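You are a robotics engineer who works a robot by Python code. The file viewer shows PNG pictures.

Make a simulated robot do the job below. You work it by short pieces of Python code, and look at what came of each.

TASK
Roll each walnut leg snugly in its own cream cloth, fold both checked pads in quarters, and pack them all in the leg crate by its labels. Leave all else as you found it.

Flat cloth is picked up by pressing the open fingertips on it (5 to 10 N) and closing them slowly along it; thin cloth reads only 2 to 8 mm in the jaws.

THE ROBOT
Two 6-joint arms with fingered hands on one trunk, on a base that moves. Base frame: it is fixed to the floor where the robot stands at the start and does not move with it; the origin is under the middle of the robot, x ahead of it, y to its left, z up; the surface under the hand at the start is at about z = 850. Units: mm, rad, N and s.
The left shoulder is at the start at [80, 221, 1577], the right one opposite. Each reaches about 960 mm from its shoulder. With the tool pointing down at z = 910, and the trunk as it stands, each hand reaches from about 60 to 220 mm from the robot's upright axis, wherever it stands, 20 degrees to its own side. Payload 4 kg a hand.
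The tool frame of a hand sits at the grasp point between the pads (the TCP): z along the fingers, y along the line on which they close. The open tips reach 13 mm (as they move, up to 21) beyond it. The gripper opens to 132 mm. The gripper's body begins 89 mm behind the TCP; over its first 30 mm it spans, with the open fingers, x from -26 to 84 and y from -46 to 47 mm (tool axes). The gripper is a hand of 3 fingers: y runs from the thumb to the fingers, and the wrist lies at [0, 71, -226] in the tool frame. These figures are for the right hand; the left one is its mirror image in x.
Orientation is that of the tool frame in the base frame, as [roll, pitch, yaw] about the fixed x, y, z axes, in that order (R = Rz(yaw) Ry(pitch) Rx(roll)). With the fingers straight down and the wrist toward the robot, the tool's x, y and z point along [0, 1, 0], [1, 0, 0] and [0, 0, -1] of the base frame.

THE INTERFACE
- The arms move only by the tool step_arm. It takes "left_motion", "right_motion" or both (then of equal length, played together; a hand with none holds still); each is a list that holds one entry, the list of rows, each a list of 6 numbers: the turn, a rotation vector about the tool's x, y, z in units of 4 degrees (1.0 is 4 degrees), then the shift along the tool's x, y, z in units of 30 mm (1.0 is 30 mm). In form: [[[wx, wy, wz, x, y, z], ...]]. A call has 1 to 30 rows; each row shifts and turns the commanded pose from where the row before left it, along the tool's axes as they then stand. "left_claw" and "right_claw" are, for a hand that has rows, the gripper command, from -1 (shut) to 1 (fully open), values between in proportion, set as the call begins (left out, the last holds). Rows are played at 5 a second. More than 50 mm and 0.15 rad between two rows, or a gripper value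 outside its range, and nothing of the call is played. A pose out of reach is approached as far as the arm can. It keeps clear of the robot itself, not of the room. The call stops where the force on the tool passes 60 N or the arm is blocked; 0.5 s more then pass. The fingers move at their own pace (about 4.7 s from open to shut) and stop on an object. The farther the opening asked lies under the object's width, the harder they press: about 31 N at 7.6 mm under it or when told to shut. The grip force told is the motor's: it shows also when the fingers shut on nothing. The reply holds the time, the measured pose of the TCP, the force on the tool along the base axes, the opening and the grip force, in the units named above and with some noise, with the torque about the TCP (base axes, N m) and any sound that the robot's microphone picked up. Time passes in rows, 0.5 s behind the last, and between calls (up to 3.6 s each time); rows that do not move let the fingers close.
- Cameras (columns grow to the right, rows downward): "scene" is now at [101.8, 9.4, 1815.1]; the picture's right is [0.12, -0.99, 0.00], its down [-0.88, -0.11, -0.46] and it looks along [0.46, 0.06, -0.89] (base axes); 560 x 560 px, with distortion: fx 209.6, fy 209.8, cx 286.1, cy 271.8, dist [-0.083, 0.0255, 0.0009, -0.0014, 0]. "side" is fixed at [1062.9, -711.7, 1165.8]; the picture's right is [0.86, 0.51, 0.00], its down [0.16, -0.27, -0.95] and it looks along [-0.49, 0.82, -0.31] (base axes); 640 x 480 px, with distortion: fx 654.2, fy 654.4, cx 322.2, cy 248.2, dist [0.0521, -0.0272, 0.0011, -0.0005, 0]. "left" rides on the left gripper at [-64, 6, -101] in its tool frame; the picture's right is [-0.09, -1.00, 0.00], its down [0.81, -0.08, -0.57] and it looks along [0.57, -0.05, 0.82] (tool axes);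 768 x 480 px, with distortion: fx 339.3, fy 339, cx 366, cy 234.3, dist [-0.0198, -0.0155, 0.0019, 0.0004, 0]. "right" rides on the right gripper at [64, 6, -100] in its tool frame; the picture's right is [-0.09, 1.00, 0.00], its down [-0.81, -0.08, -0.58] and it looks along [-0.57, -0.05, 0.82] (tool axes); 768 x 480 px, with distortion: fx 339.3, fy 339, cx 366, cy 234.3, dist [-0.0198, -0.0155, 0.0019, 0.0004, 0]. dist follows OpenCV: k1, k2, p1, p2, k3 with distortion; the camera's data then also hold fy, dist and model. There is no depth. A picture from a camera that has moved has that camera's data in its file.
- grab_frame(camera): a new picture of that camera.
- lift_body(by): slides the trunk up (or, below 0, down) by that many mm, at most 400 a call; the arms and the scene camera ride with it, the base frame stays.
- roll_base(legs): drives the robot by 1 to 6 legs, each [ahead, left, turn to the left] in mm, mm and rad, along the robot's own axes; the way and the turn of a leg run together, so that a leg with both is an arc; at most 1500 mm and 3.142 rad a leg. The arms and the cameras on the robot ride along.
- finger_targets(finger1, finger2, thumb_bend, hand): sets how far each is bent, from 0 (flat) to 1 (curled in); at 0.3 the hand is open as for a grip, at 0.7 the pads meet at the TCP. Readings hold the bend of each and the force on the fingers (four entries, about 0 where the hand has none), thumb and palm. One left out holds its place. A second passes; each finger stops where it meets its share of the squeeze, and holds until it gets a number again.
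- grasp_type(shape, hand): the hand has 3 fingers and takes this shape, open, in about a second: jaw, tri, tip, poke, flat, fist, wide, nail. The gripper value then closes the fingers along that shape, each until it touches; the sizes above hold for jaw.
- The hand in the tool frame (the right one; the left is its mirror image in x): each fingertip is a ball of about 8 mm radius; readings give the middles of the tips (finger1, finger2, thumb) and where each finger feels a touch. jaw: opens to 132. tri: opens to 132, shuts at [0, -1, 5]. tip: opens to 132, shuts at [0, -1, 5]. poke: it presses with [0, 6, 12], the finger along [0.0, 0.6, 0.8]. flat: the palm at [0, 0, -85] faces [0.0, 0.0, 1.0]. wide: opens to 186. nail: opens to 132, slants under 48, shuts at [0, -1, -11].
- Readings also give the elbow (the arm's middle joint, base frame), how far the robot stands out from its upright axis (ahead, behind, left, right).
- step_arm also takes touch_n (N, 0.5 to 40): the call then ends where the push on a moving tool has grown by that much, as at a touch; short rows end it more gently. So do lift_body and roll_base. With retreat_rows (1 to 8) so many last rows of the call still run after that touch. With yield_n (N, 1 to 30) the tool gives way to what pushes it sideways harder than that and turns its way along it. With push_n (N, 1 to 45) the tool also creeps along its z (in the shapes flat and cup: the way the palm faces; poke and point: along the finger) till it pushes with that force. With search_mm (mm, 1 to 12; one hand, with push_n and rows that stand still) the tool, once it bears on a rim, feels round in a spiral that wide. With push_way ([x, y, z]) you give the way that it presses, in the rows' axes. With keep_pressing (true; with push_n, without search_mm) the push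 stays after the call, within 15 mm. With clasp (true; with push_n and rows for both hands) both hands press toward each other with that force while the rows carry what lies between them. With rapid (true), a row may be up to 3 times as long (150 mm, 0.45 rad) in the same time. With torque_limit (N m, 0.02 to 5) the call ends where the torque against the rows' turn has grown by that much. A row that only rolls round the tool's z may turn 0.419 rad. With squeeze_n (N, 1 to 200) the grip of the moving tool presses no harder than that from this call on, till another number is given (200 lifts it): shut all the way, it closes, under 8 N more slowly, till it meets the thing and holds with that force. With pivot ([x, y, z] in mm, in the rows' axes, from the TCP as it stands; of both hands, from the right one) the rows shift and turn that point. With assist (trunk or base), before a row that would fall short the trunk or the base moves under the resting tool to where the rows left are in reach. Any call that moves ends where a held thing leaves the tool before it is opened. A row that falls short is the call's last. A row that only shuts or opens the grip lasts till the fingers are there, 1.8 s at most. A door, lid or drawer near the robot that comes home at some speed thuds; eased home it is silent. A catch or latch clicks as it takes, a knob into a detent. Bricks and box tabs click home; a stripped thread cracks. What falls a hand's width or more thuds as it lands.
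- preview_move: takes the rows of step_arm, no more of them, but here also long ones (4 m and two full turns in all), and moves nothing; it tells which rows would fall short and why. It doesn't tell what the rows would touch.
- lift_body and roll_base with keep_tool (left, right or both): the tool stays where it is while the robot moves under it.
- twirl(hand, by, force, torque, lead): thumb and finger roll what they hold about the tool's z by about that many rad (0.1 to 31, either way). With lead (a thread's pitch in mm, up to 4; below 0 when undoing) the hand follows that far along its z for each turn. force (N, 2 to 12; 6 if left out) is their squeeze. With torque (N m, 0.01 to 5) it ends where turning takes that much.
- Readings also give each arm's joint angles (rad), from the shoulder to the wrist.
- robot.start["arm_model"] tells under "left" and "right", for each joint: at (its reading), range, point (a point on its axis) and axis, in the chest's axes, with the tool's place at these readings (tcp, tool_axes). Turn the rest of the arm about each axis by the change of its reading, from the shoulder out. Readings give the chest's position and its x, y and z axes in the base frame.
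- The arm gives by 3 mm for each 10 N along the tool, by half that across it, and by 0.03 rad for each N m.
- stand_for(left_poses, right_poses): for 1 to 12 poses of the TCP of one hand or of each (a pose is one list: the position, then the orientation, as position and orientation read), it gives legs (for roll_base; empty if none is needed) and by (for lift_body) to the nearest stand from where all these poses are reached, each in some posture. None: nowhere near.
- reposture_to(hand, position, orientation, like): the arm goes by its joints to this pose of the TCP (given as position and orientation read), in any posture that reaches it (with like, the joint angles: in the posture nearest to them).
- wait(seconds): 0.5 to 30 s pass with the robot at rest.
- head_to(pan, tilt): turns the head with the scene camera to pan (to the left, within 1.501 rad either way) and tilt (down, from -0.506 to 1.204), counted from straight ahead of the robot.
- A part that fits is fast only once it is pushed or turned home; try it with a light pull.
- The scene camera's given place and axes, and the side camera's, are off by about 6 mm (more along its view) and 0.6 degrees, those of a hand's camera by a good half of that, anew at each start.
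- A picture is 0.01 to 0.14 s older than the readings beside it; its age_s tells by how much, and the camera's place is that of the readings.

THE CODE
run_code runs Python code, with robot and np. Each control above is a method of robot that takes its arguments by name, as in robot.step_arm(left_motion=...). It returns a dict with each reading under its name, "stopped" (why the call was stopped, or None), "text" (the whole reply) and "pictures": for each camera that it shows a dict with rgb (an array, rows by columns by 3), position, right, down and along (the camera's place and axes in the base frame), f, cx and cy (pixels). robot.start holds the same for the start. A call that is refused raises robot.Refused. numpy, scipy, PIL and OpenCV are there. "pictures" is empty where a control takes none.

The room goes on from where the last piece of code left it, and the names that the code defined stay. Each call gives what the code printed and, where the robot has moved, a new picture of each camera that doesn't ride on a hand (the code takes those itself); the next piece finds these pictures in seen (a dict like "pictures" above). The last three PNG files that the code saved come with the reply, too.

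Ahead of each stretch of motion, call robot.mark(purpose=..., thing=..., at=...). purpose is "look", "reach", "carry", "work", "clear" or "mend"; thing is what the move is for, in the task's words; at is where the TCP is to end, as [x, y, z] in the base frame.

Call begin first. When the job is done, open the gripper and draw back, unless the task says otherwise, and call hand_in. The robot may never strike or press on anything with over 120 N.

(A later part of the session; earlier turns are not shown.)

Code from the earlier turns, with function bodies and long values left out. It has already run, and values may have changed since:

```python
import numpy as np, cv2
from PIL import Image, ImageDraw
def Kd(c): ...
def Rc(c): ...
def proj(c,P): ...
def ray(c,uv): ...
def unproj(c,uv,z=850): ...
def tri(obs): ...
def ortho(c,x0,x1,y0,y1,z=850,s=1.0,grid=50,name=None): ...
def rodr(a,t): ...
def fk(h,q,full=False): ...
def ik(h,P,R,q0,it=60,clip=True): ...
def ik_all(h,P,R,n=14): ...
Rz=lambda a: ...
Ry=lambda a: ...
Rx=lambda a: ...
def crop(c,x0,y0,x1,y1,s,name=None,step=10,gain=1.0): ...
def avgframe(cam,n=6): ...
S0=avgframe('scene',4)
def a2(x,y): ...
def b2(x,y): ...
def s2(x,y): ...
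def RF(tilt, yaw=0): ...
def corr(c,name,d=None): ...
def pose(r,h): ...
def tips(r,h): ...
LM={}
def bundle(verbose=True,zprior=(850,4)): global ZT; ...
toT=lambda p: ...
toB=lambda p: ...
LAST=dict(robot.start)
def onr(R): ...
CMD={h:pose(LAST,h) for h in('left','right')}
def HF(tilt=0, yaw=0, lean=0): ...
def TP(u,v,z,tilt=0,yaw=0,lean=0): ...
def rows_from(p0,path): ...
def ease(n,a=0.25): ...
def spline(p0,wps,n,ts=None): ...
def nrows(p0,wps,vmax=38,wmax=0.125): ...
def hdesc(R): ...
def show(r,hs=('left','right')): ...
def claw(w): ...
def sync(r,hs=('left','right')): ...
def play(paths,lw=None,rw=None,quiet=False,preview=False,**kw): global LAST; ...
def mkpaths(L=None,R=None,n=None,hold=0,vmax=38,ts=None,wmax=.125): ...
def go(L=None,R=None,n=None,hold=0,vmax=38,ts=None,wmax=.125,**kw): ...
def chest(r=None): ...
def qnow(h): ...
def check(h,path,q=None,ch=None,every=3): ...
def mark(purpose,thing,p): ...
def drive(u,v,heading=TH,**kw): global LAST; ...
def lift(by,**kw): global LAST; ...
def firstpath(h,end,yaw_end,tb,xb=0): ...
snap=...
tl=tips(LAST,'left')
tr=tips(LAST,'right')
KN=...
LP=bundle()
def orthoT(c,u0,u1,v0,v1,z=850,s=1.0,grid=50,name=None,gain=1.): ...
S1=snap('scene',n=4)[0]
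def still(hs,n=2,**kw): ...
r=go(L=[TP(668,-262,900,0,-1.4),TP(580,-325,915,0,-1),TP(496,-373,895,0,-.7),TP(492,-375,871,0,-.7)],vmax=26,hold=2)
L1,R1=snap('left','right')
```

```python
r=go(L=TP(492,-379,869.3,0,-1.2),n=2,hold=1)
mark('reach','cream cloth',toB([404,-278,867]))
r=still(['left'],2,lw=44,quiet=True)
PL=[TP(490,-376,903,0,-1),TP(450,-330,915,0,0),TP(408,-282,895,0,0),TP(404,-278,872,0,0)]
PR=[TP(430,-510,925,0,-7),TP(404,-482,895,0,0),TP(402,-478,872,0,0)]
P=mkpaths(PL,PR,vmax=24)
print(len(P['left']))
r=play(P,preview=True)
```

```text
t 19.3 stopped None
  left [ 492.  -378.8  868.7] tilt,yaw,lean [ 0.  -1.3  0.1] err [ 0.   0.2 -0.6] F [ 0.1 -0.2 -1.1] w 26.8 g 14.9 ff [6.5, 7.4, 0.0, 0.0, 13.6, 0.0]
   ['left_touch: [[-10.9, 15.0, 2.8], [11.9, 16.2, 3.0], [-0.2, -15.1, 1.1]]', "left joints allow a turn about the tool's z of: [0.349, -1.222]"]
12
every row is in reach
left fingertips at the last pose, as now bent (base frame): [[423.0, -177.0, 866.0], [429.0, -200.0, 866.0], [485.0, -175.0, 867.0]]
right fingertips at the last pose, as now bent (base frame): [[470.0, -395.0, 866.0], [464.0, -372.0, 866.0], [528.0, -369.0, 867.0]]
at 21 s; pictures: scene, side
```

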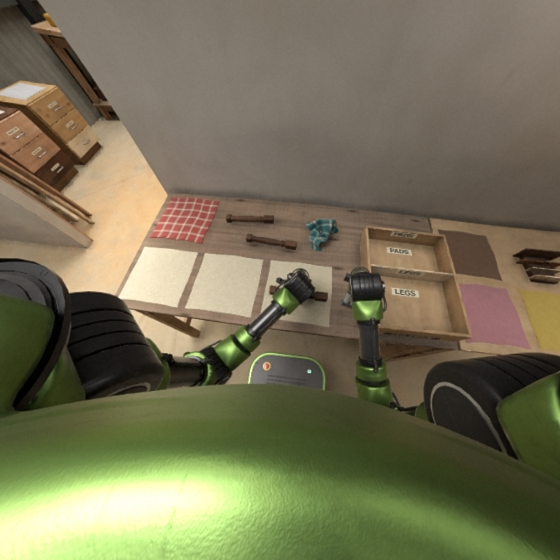

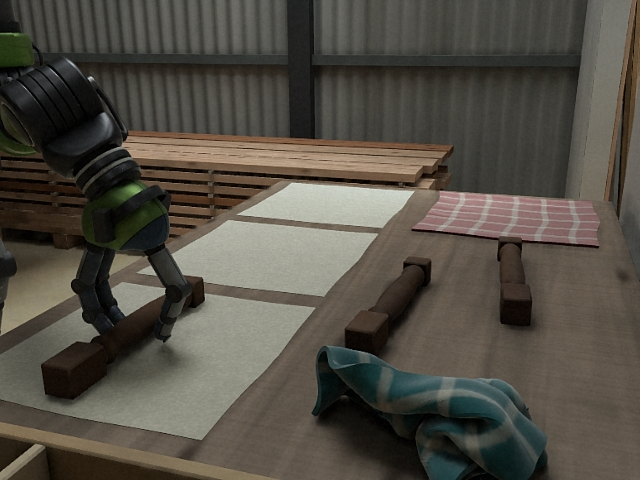

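```python
r=play(P,lw=38,rw=38)
def hands(name='h.png',n=1):
    global L1,R1
    L1,R1=snap('left','right',n=n)
    Image.fromarray(np.hstack([L1['rgb'],R1['rgb']])).save(name)
hands()
print(toT(tips(LAST,'left')),toT(tips(LAST,'right')))
a=orthoT(L1,320,560,-380,-200,z=851,s=3,grid=20,gain=1.2);b=orthoT(R1,320,560,-560,-380,z=851,s=3,grid=20,gain=1.2)
Image.fromarray(np.hstack([a,b])).save('a.png')
```

```text
t 24.3 stopped None
  left [ 403.8 -277.9  871.8] tilt,yaw,lean [ 0.  -0.1 -0.1] err [-0.2  0.1 -0.2] F [ 0.2 -0.  -0.3] w 38.7 g 0.1 ff [0.0, 0.0, 0.0, 0.0, 0.0, 0.0]
  right [ 401.6 -476.9  871.3] tilt,yaw,lean [-0.1  0.  -0.1] err [-0.4  1.1 -0.7] F [ 0.2 -0.7 -0.1] w 36.7 g 0.1 ff [0.1, 0.1, 0.0, 0.1, 0.1, 0.0]
   ["left joints allow a turn about the tool's z of: [0.349, -1.222]", "right joints allow a turn about the tool's z of: [1.222, -0.349]"]
[[ 377.26 -266.27  867.07]
 [ 376.23 -290.47  867.21]
 [ 431.54 -278.13  868.21]] [[ 374.57 -488.55  865.97]
 [ 374.75 -465.15  866.32]
 [ 429.76 -477.31  867.06]]
at 24 s; pictures: scene, side, h.png, a.png
```

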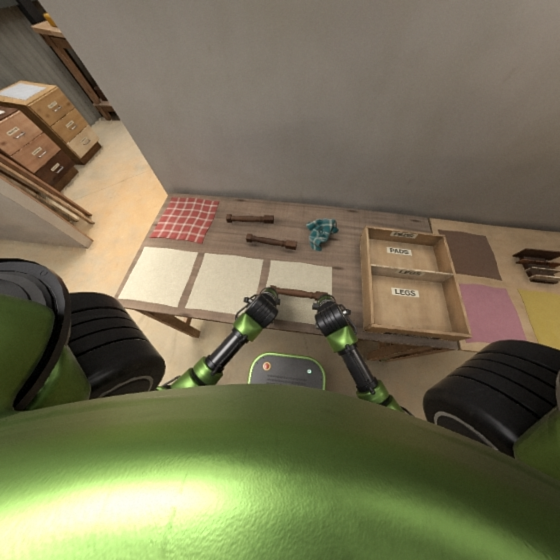

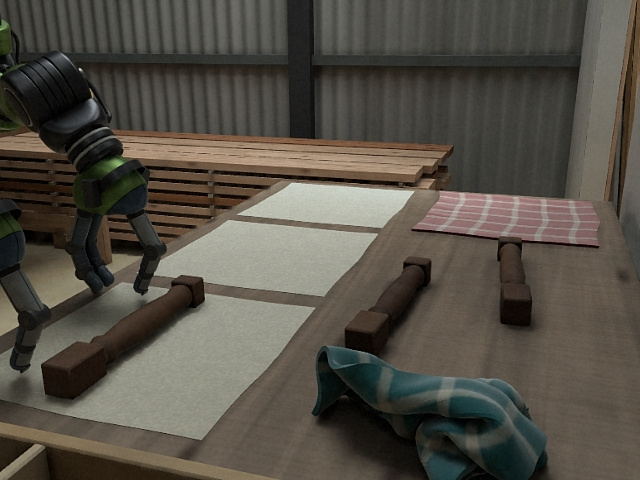

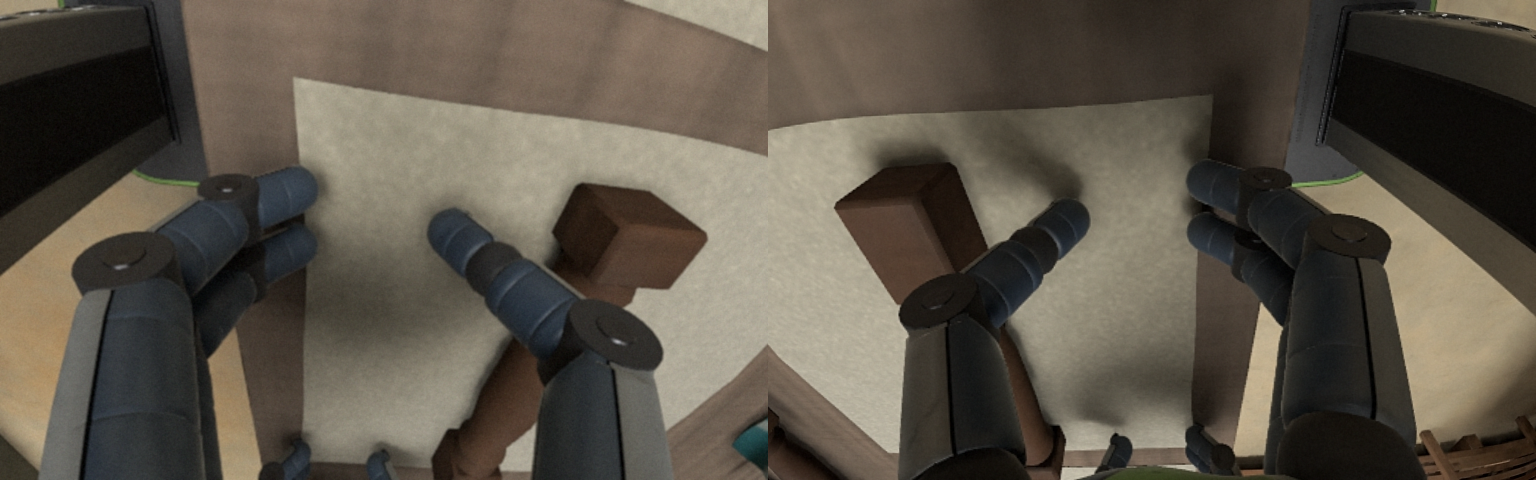

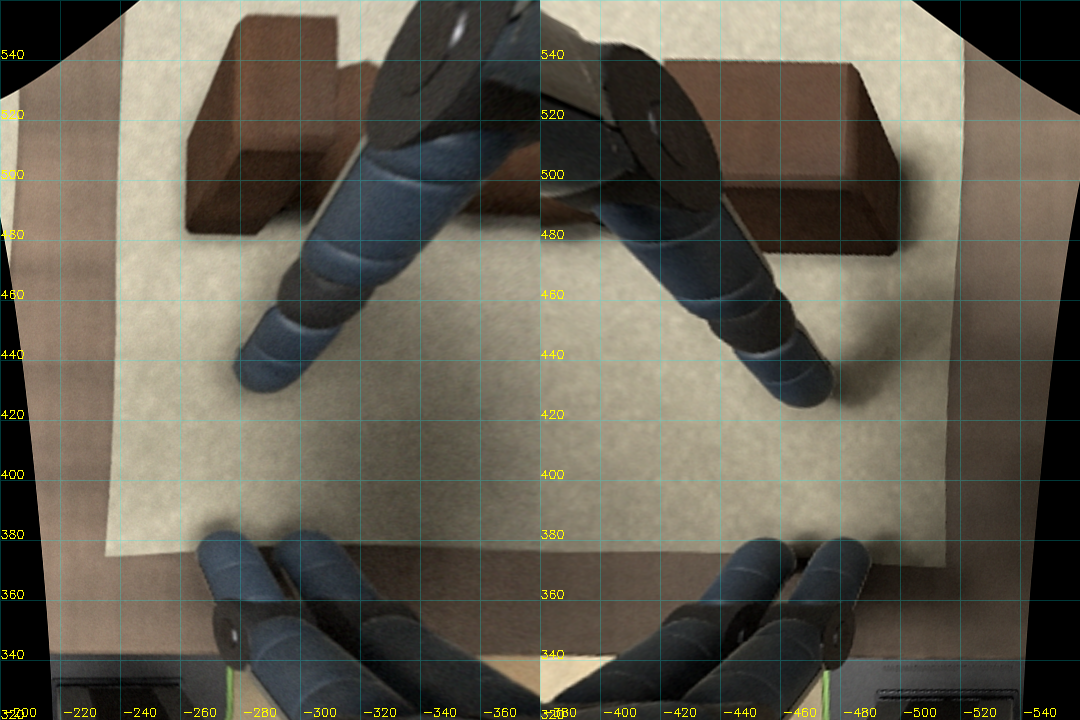

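```python
mark('work','cream cloth',toB([408,-278,863]))
r=go(L=TP(408,-278,865.5),R=TP(405.5,-478,865.5),n=2)
r=still(['left','right'],5,push_n=6)
r=still(['left','right'],10,push_n=6,lw=0,rw=0,squeeze_n=7)
hands()
```

```text
t 25.0 stopped None
  left [ 408.  -277.4  865. ] tilt,yaw,lean [ 0.  -0.1 -0.1] err [-0.   0.6 -0.5] F [-0.3 -0.   0.1] w 38.7 g 0.0 ff [0.0, 0.0, 0.1, 0.1, 0.0, 0.0]
  right [ 404.6 -476.5  865.4] tilt,yaw,lean [-0.1  0.  -0.1] err [-0.9  1.5 -0.1] F [-0.6  0.   1.8] w 36.9 g 0.1 ff [0.0, 0.0, 0.0, 0.0, 0.0, 0.0]
   ["left joints allow a turn about the tool's z of: [0.349, -1.396]", "right joints allow a turn about the tool's z of: [1.396, -0.349]"]
t 26.3 stopped None
  left [ 407.7 -277.5  864.9] tilt,yaw,lean [ 0.  -0.1 -0. ] err [-0.3  0.5 -0.6] F [-1.2  0.7  6.7] w 38.0 g 0.0 ff [0.0, 0.1, 0.0, 0.1, 0.0, 0.0]
  right [ 404.9 -476.7  865. ] tilt,yaw,lean [-0.1  0.1 -0.1] err [-0.6  1.3 -0.5] F [-0.  -1.1  5.8] w 37.7 g 0.0 ff [0.1, 0.1, 0.0, 0.0, 0.0, 0.0]
   ['left_mean force: [-0.81, 0.74, 6.02]', 'right_mean force: [0.07, -0.61, 5.17]', "left joints allow a turn about the tool's z of: [0.349, -1.396]", "right joints allow a turn about the tool's z of: [1.396, -0.349]"]
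t 30.8 stopped None
  left [ 408.1 -278.5  865.3] tilt,yaw,lean [ 0.3 -0.1 -0.3] err [ 0.1 -0.5 -0.2] F [ 0.4 -1.6  6.1] w 0.0 g 6.8 ff [0.0, 0.0, 0.0, 0.1, 0.0, 0.1]
  right [ 405.9 -476.3  865.8] tilt,yaw,lean [0.2 0.1 0.1] err [0.4 1.7 0.3] F [1.1 0.9 7.6] w 0.0 g 6.8 ff [0.0, 0.0, 0.0, 0.1, 0.0, 0.1]
   ['left_mean force: [0.5, -1.5, 5.8]', 'right_mean force: [1.32, 0.54, 5.67]', "left joints allow a turn about the tool's z of: [0.349, -1.396]", "right joints allow a turn about the tool's z of: [1.396, -0.349]"]
at 31 s; pictures: scene, side, h.png
```

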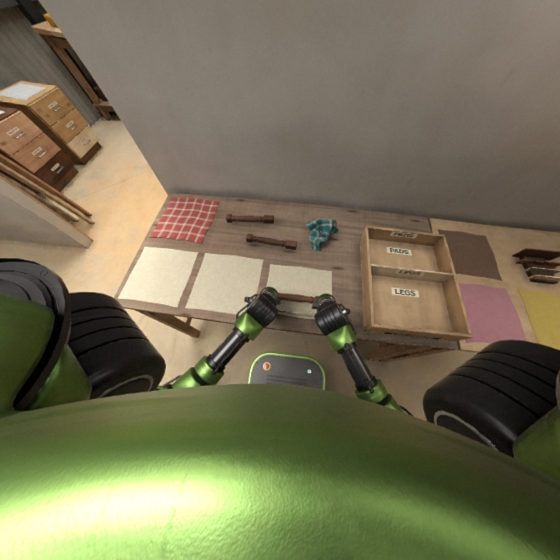

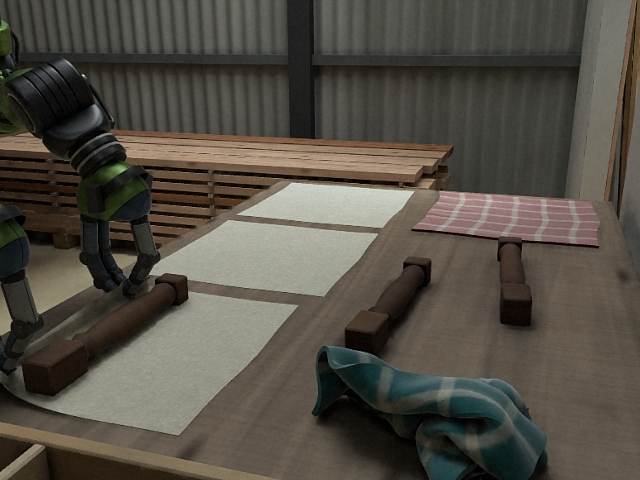

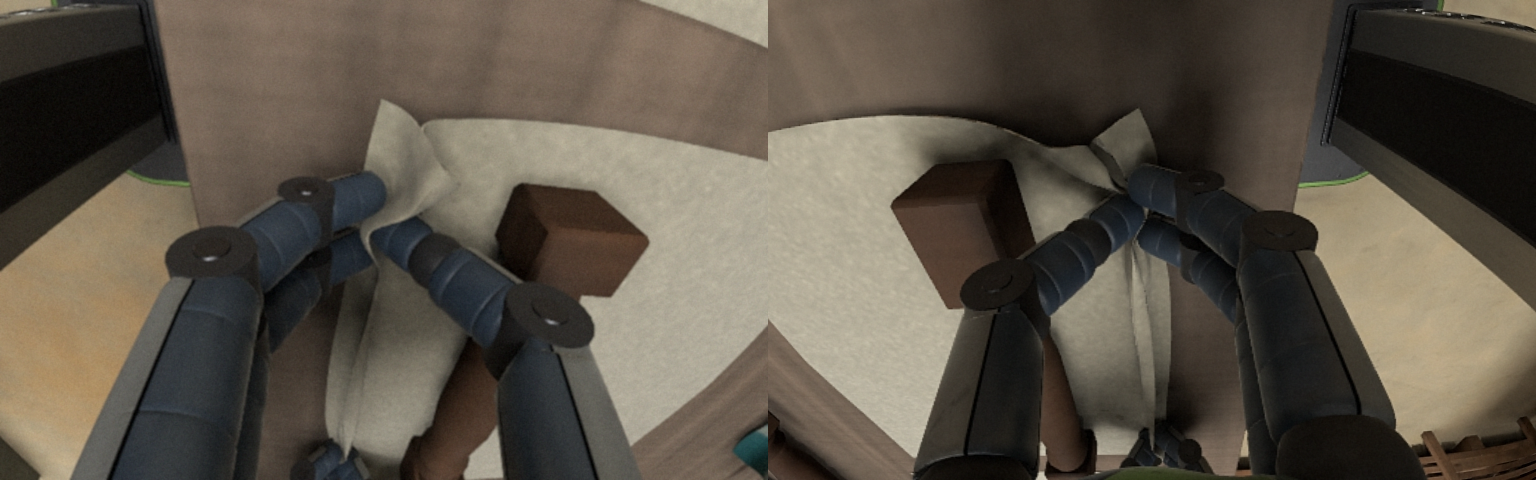

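```python
print(LAST['left_fingertips'],LAST['right_fingertips'],LAST['left_bend'])
print(toT(unproj(L1,[(517,184),(596,191),(648,240),(550,227)],881)),toT(unproj(L1,[(517,184),(596,191)],851)))
print(toT(unproj(R1,[(1006-768,160),(931-768,164)],851)),toT(unproj(R1,[(892-768,207),(982-768,196)],881)))
a=crop(L1,280,70,560,330,2.7,gain=1.3,step=20);b=crop(R1,200,70,480,330,2.7,gain=1.3,step=20)
Image.fromarray(np.hstack([a,b])).save('a.png')
D1=snap('side',n=3)[0]; crop(D1,0,240,320,450,4,'b.png',gain=1.6,step=20);
print(toT(unproj(D1,[(178,434),(298,305)],851)))
```

```text
[[-11.1, 5.1, 4.8], [11.5, 3.9, 6.0], [0.8, -6.8, 3.6]] [[12.2, 5.0, 5.4], [-11.6, 6.0, 6.2], [0.5, -6.8, 5.9]] [0.71, 0.71, 0.7]
[[ 443.71 -249.3   881.  ]
 [ 466.06 -249.15  881.  ]
 [ 490.4  -263.35  881.  ]
 [ 458.13 -261.71  881.  ]] [[ 460.2  -262.82  851.  ]
 [ 490.89 -262.62  851.  ]]
[[ 455.25 -498.43  851.  ]
 [ 485.47 -499.75  851.  ]] [[ 484.14 -497.86  881.  ]
 [ 453.11 -498.92  881.  ]]
[[ 620.99 -519.87  851.  ]
 [ 623.86 -241.74  851.  ]]
at 31 s; pictures: a.png, b.png
```

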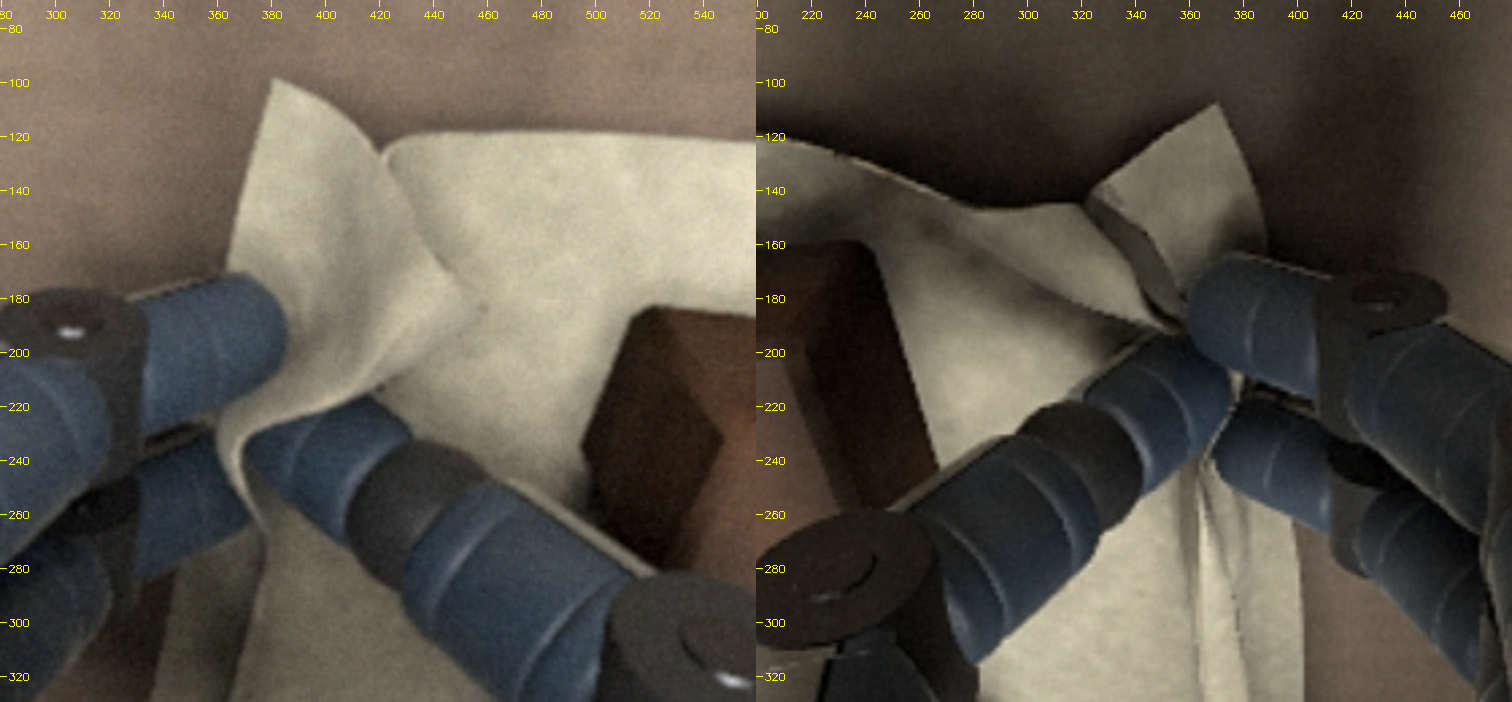

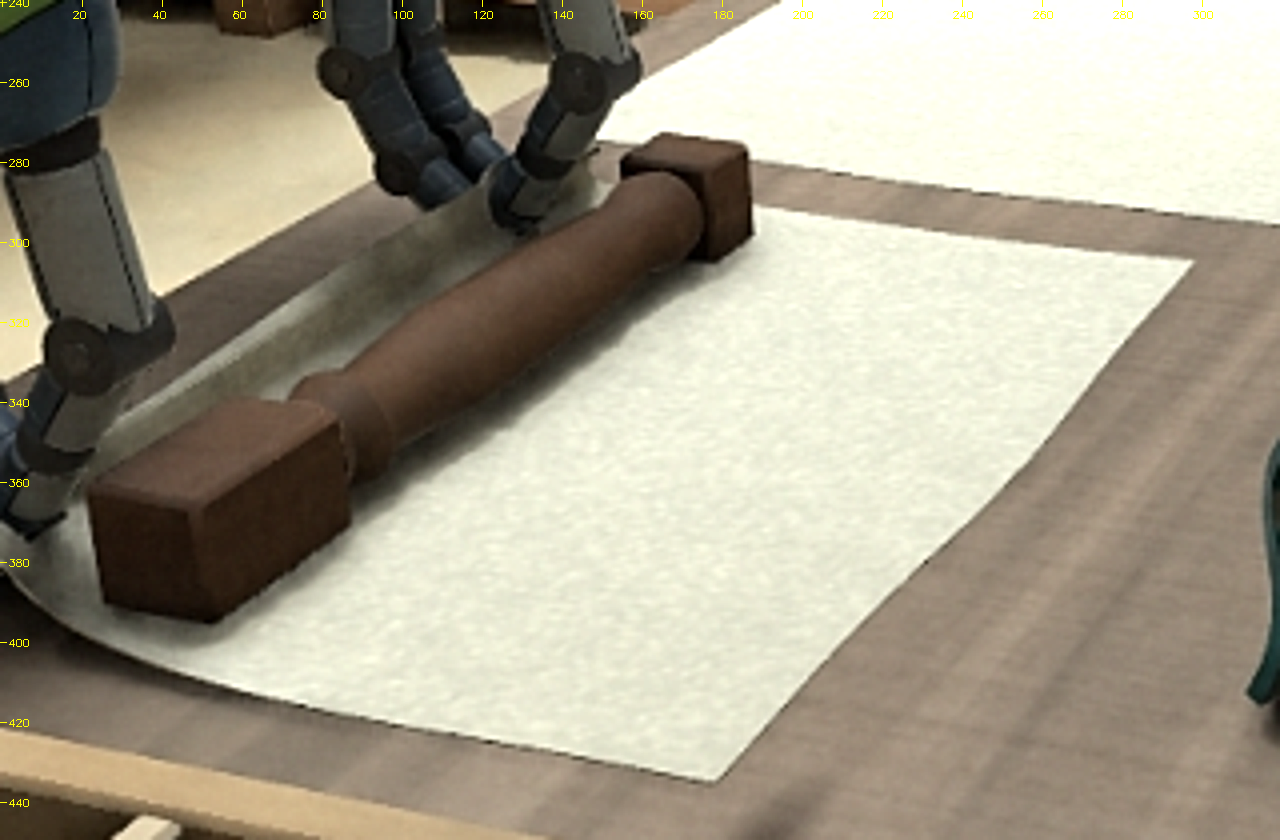

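```python
def PP(u,v,z,tilt=0,yaw=0,lean=0,off=5): # pose by the point between the fingertips
    R=HF(tilt,yaw,lean); return (toB([u,v,z])-off*R[:,2],R)
def flap(uc,v,u0): return [PP(u0+3,v,880,-4),PP(uc-45,v,898,-14),PP(uc-20,v,906,-24),PP(uc-2,v,904,-31),PP(uc+10,v,900,-35)]
mark('work','cream cloth',PP(485,-278,900,-35))
r=go(L=flap(475,-278,408),R=flap(470,-478,406),n=11,lw=0,rw=0,squeeze_n=15)
hands()
D1=snap('side',n=2)[0]; crop(D1,0,220,320,450,4,'b.png',gain=1.4,step=20);
```

```text
t 33.3 stopped None
  left [ 488.1 -277.9  901.5] tilt,yaw,lean [-35.2  -0.1  -0. ] err [ 0.3  0.1 -2.6] F [ 0.8 -4.2  1.2] w 0.0 g 14.6 ff [0.0, 0.0, 0.0, 0.0, 0.0, 0.0]
  right [ 483.  -476.5  901.3] tilt,yaw,lean [-35.4   0.1   0.2] err [ 0.1  1.5 -2.8] F [-0.   2.6  0.1] w 0.0 g 15.0 ff [0.0, 0.0, 0.0, 0.0, 0.0, 0.0]
   ["left joints allow a turn about the tool's z of: [0.175, -0.873]", "right joints allow a turn about the tool's z of: [0.698, -0.175]"]
at 33 s; pictures: scene, side, h.png, b.png
```

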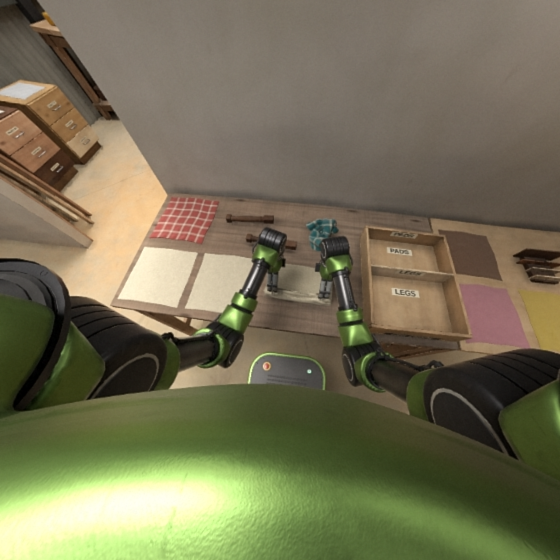

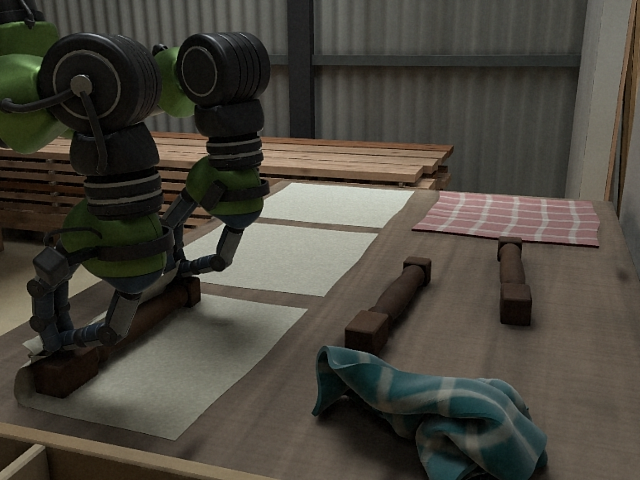

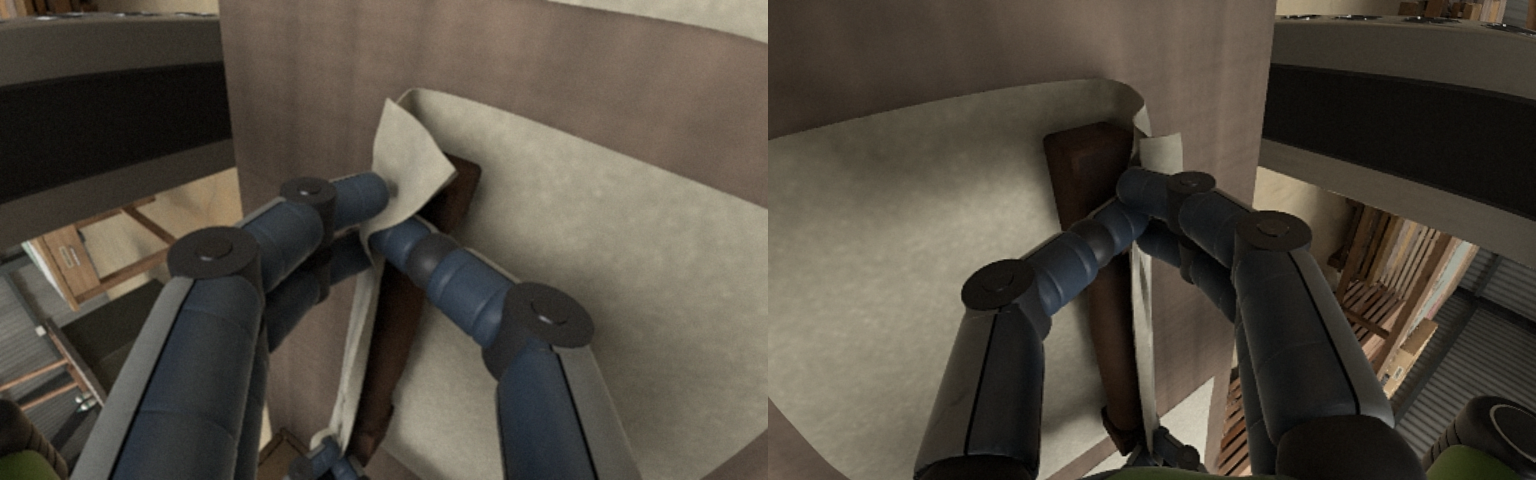

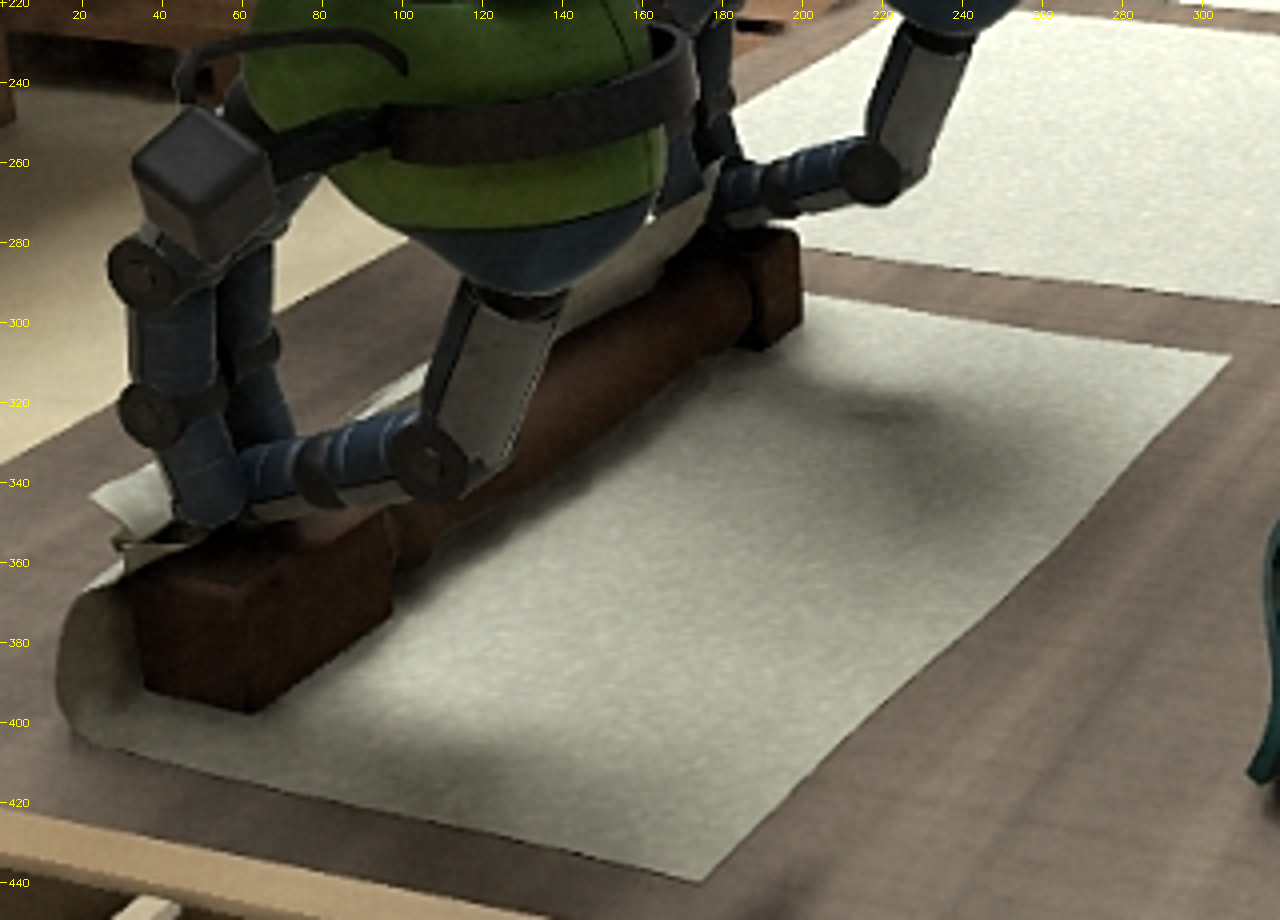

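```python
print('far corners',toT(unproj(D1,[(175,440),(307,308)],851)))
print('leg right end bottom',toT(unproj(D1,[(36,392),(61.5,397.5),(97.5,372)],851)),'top',toT(unproj(D1,[(59.5,369),(96,347)],881)))
print('leg left front bottom',toT(unproj(D1,[(200,299.5),(191,306.5)],851)))
print('R cam',toT(unproj(R1,[(1043-768,138),(1105-768,122)],851)),'L',toT(unproj(L1,[(481,170)],851)))
print(toT(tips(LAST,'left')),toT(tips(LAST,'right')))
a=crop(L1,280,70,560,400,2.7,gain=1.5,step=20);b=crop(R1,200,70,480,400,2.7,gain=1.8,step=20)
Image.fromarray(np.hstack([a,b])).save('a.png')
S1=snap('scene',n=3)[0]; crop(S1,240,240,360,330,10,'b.png');
```

```text
far corners [[ 622.89 -527.88  851.  ]
 [ 637.23 -247.16  851.  ]]
leg right end bottom [[ 463.   -498.03  851.  ]
 [ 491.74 -499.51  851.  ]
 [ 493.83 -450.69  851.  ]] top [[ 495.44 -501.08  881.  ]
 [ 499.77 -455.74  881.  ]]
leg left front bottom [[ 502.23 -259.96  851.  ]
 [ 502.25 -282.53  851.  ]]
R cam [[ 494.75 -499.62  851.  ]
 [ 463.54 -498.61  851.  ]] L [[ 506.66 -264.47  851.  ]]
[[ 481.79 -265.63  899.62]
 [ 482.15 -289.63  900.69]
 [ 490.49 -277.64  894.45]] [[ 479.91 -488.31  898.3 ]
 [ 474.8  -463.73  901.61]
 [ 483.94 -476.49  895.58]]
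at 33 s; pictures: a.png, b.png
```

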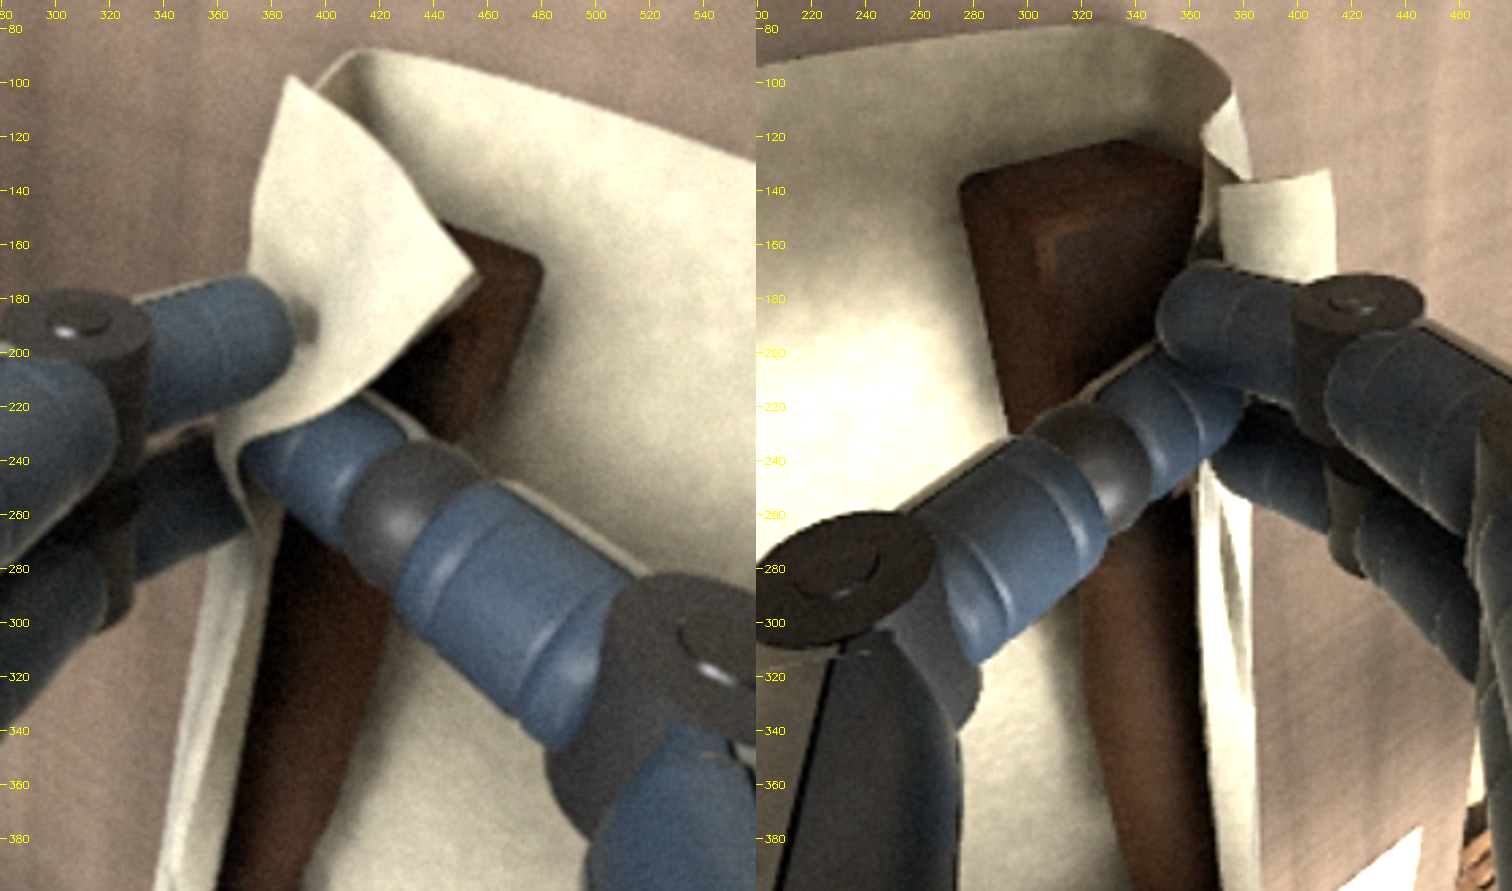

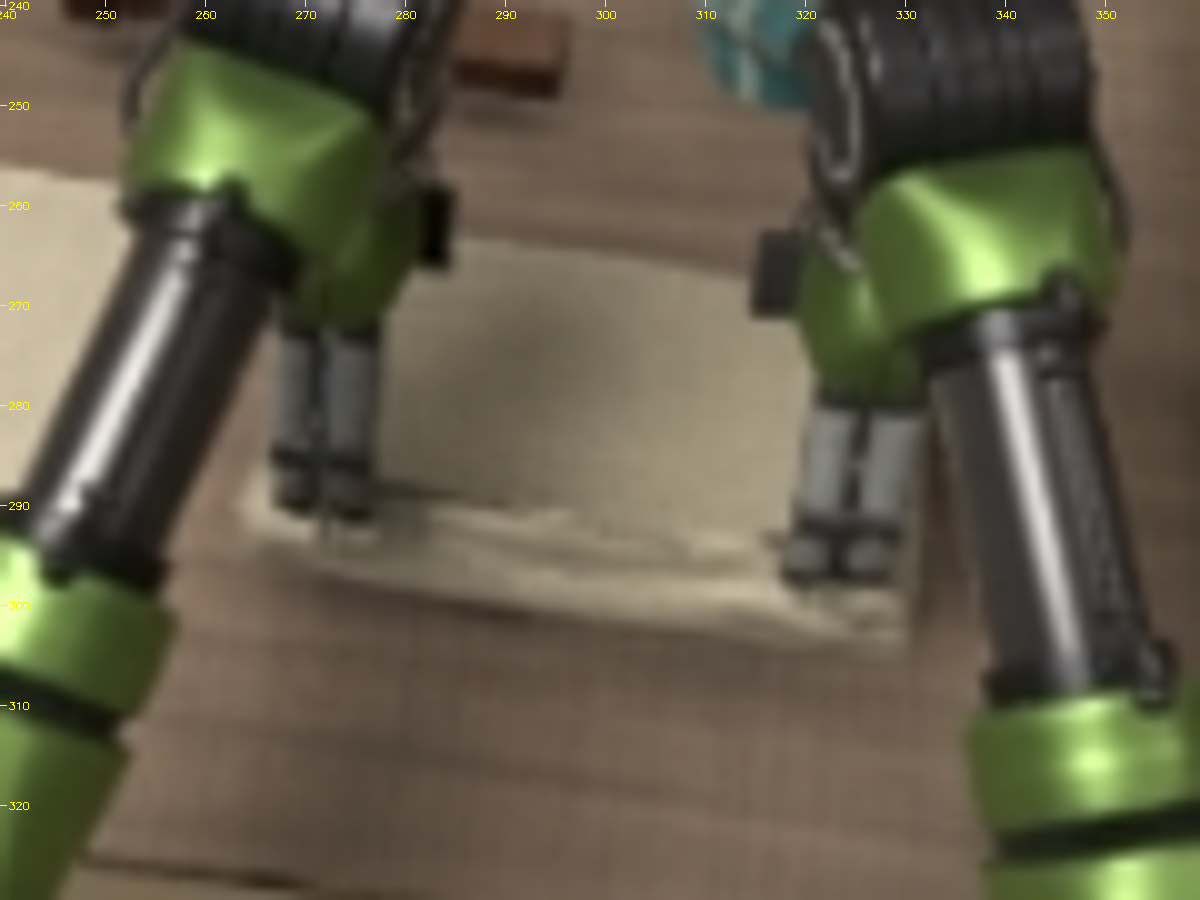

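```python
def FP_(u,v,z,tilt,w,yaw=0,who='f'): # pose by the near fingertips (f) or thumb tip (t)
    R=HF(tilt,yaw); y=(w/2+8)*(1 if who=='f' else -1)
    return (toB([u,v,z])-R@np.array([0,y,5]),R)
sync(LAST)
CMD['left']=(CMD['left'][0]+toB([0,1,0]),CMD['left'][1]); CMD['right']=(CMD['right'][0]+toB([0,-1,0]),CMD['right'][1])
mark('work','cream cloth',FP_(495,-278,895,-20,36))
r=go(L=FP_(495,-278,895,-20,36),R=FP_(487,-478,895,-20,36),n=7,lw=36,rw=36)
hands()
D1=snap('side',n=2)[0]; crop(D1,0,220,320,450,4,'b.png',gain=1.4,step=20);
print(toT(tips(LAST,'left')),toT(tips(LAST,'right')))
```

```text
t 35.5 stopped None
  left [ 520.8 -279.1  890.7] tilt,yaw,lean [-19.6  -0.1  -0.3] err [-0.4 -1.1 -0.1] F [ 1.1 -0.7  0. ] w 35.1 g 12.5 ff [0.0, 0.0, 0.0, 0.0, 0.0, 0.0]
  right [ 512.5 -477.5  890.6] tilt,yaw,lean [-19.8  -0.1  -0.5] err [-0.6  0.5 -0.2] F [ 0.2 -0.1  1.2] w 34.6 g 11.4 ff [0.1, 0.1, 0.0, 0.0, 0.1, 0.1]
   ["left joints allow a turn about the tool's z of: [0.175, -1.222]", "right joints allow a turn about the tool's z of: [1.047, -0.175]"]
[[ 498.92 -267.15  891.83]
 [ 499.75 -291.04  893.45]
 [ 546.66 -278.88  877.25]] [[ 490.18 -489.29  893.73]
 [ 490.57 -465.7   892.99]
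 [ 537.22 -478.02  878.41]]
at 36 s; pictures: scene, side, h.png, b.png
```

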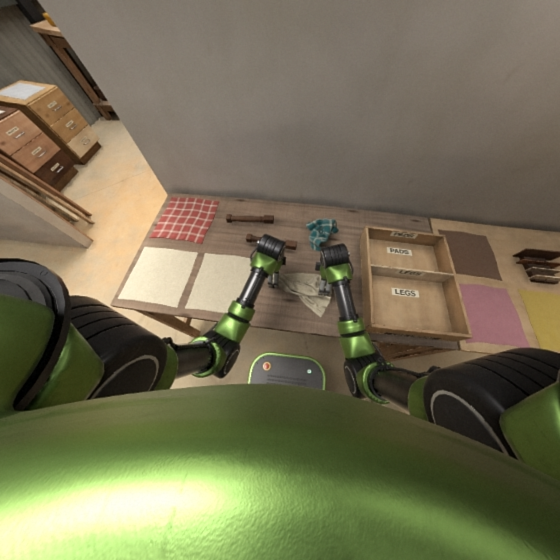

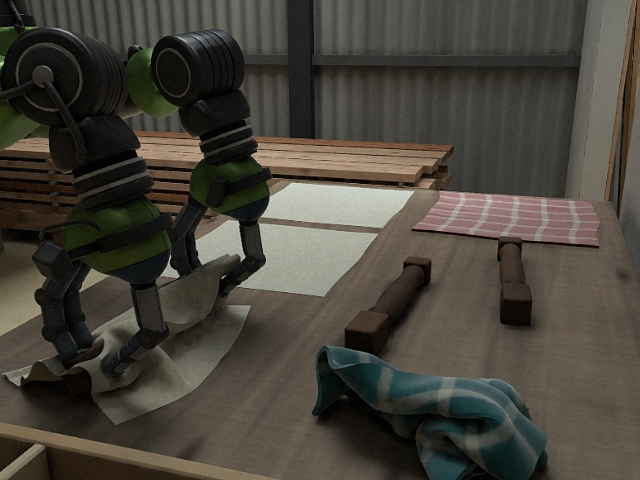

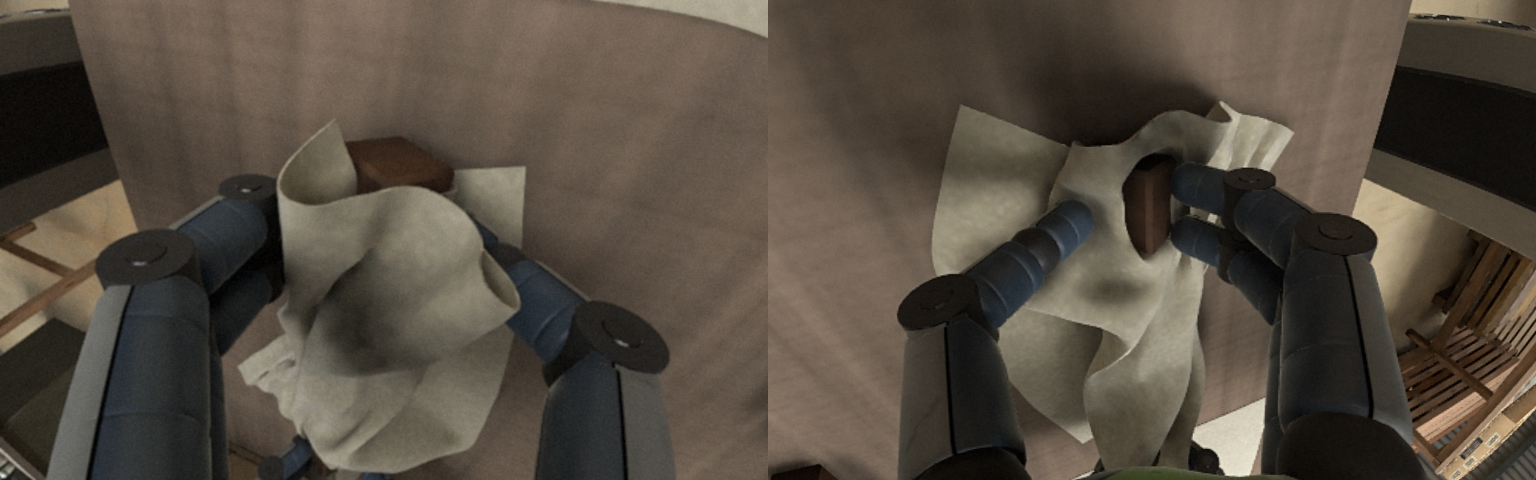

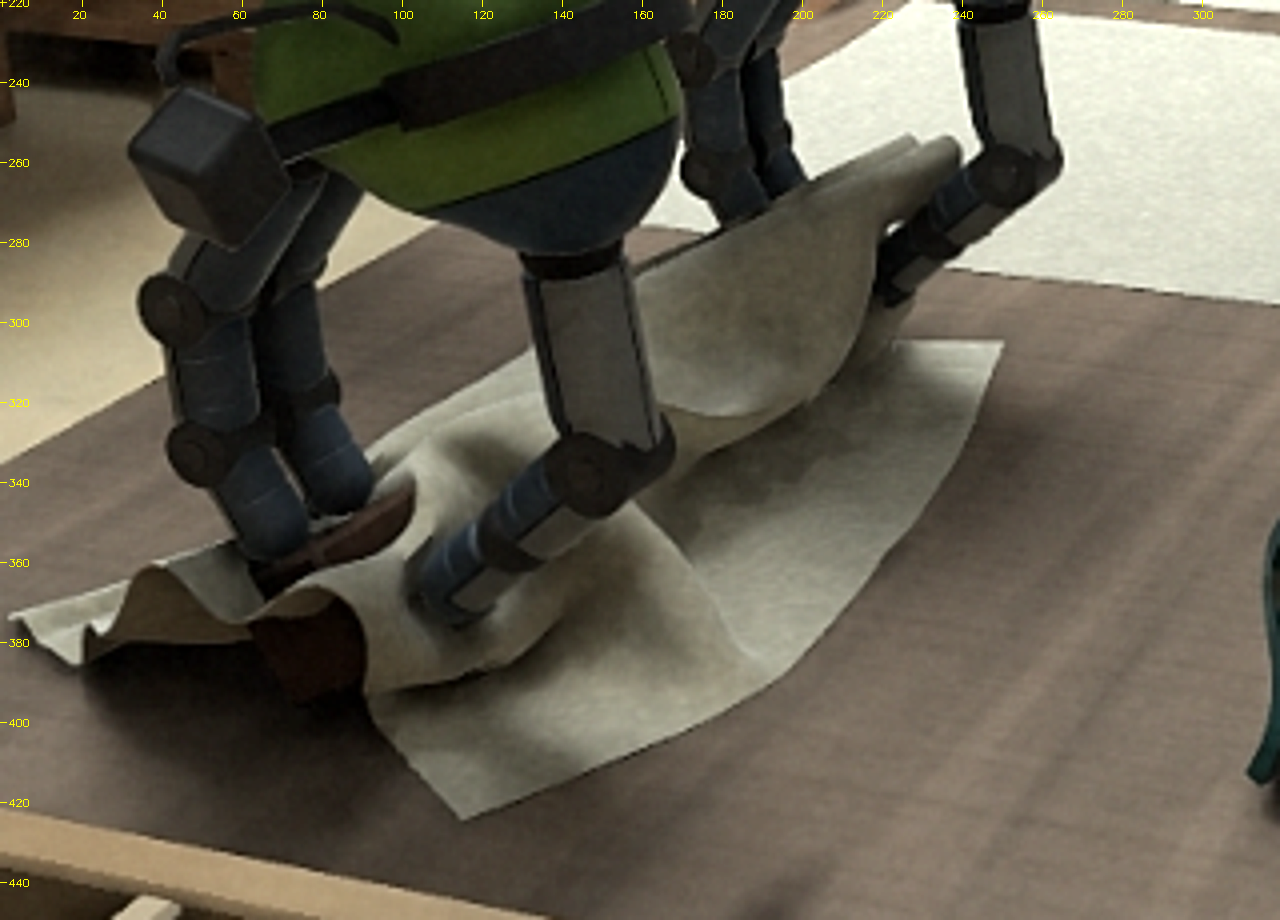

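```python
print(r['text'])
def wait(s=1):
    global LAST
    LAST=robot.wait(seconds=s); show(LAST); return LAST
r=wait(2)
hands()
D1=snap('side',n=2)[0]; crop(D1,0,220,320,450,4,'b.png',gain=1.4,step=20);
```

```text
clock: 35.5
left_position: [569.6, -157.0, 890.7]
left_orientation: [2.8, -0.005, -1.349]
left_wrist_force: [1.2, -0.4, 0.0]
left_ft_torque: [0.08, 0.18, -0.09]
left_gripper_width: 35.1
left_grip_force: 12.5
left_shape: jaw
left_bend: [0.62, 0.63, 0.57]
left_finger forces: [0.0, 0.0, 0.0, 0.0, 0.0, 0.0]
left_fingertips: [[-11.9, 21.0, 6.2], [12.0, 20.7, 4.5], [-0.3, -28.9, 4.0]]
left_joint angles: [-0.323, 0.051, 0.0, 1.787, -0.106, -1.494, -2.834]
left_elbow: [238.0, -122.0, 1074.0]
right_position: [605.4, -352.3, 890.6]
right_orientation: [2.796, -0.008, -1.35]
right_wrist_force: [0.2, -0.1, 1.2]
right_ft_torque: [0.03, 0.1, -0.05]
right_gripper_width: 34.6
right_grip_force: 11.4
right_shape: jaw
right_bend: [0.62, 0.62, 0.58]
right_finger forces: [0.1, 0.1, 0.0, 0.0, 0.1, 0.1]
right_fingertips: [[11.9, 22.0, 4.7], [-11.7, 21.5, 5.1], [0.4, -27.4, 3.1]]
right_joint angles: [-0.311, 0.024, 0.0, 1.817, -0.115, -1.506, -2.838]
right_elbow: [321.0, -523.0, 1073.0]
left joints allow a turn about the tool's z of: [0.175, -1.222]
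right joints allow a turn about the tool's z of: [1.047, -0.175]
trunk travel left (down, up): [-699.0, 141.0]
robot x, y, heading: [153.7, -348.5, 0.23]
stands out: [540.0, 290.0, 310.0, 310.0]
chest position: [155.4, -349.4, 1446.7]
chest axes: [[0.9743, 0.2252, -0.0014], [-0.2252, 0.9743, 0.0], [0.0014, 0.0003, 1.0]]
head pan, tilt: [0.12, 1.089]
t 38.8 stopped None
  left [ 521.3 -279.2  890.4] tilt,yaw,lean [-19.6  -0.1  -0.3] err [ 0.1 -1.2 -0.4] F [ 1.5 -0.9  0.8] w 25.5 g 0.6 ff [0.2, 0.0, 0.0, 0.0, 0.0, 0.0]
  right [ 513.1 -477.5  890.7] tilt,yaw,lean [-19.8  -0.1  -0.5] err [-0.   0.5 -0.1] F [-0.2 -1.   0.5] w 36.4 g 0.0 ff [0.0, 0.0, 0.0, 0.1, 0.1, 0.0]
   ['left_mean force: [1.7, -0.54, 0.81]', 'right_mean force: [-0.1, -0.77, 0.3]']
at 39 s; pictures: scene, side, h.png, b.png
```

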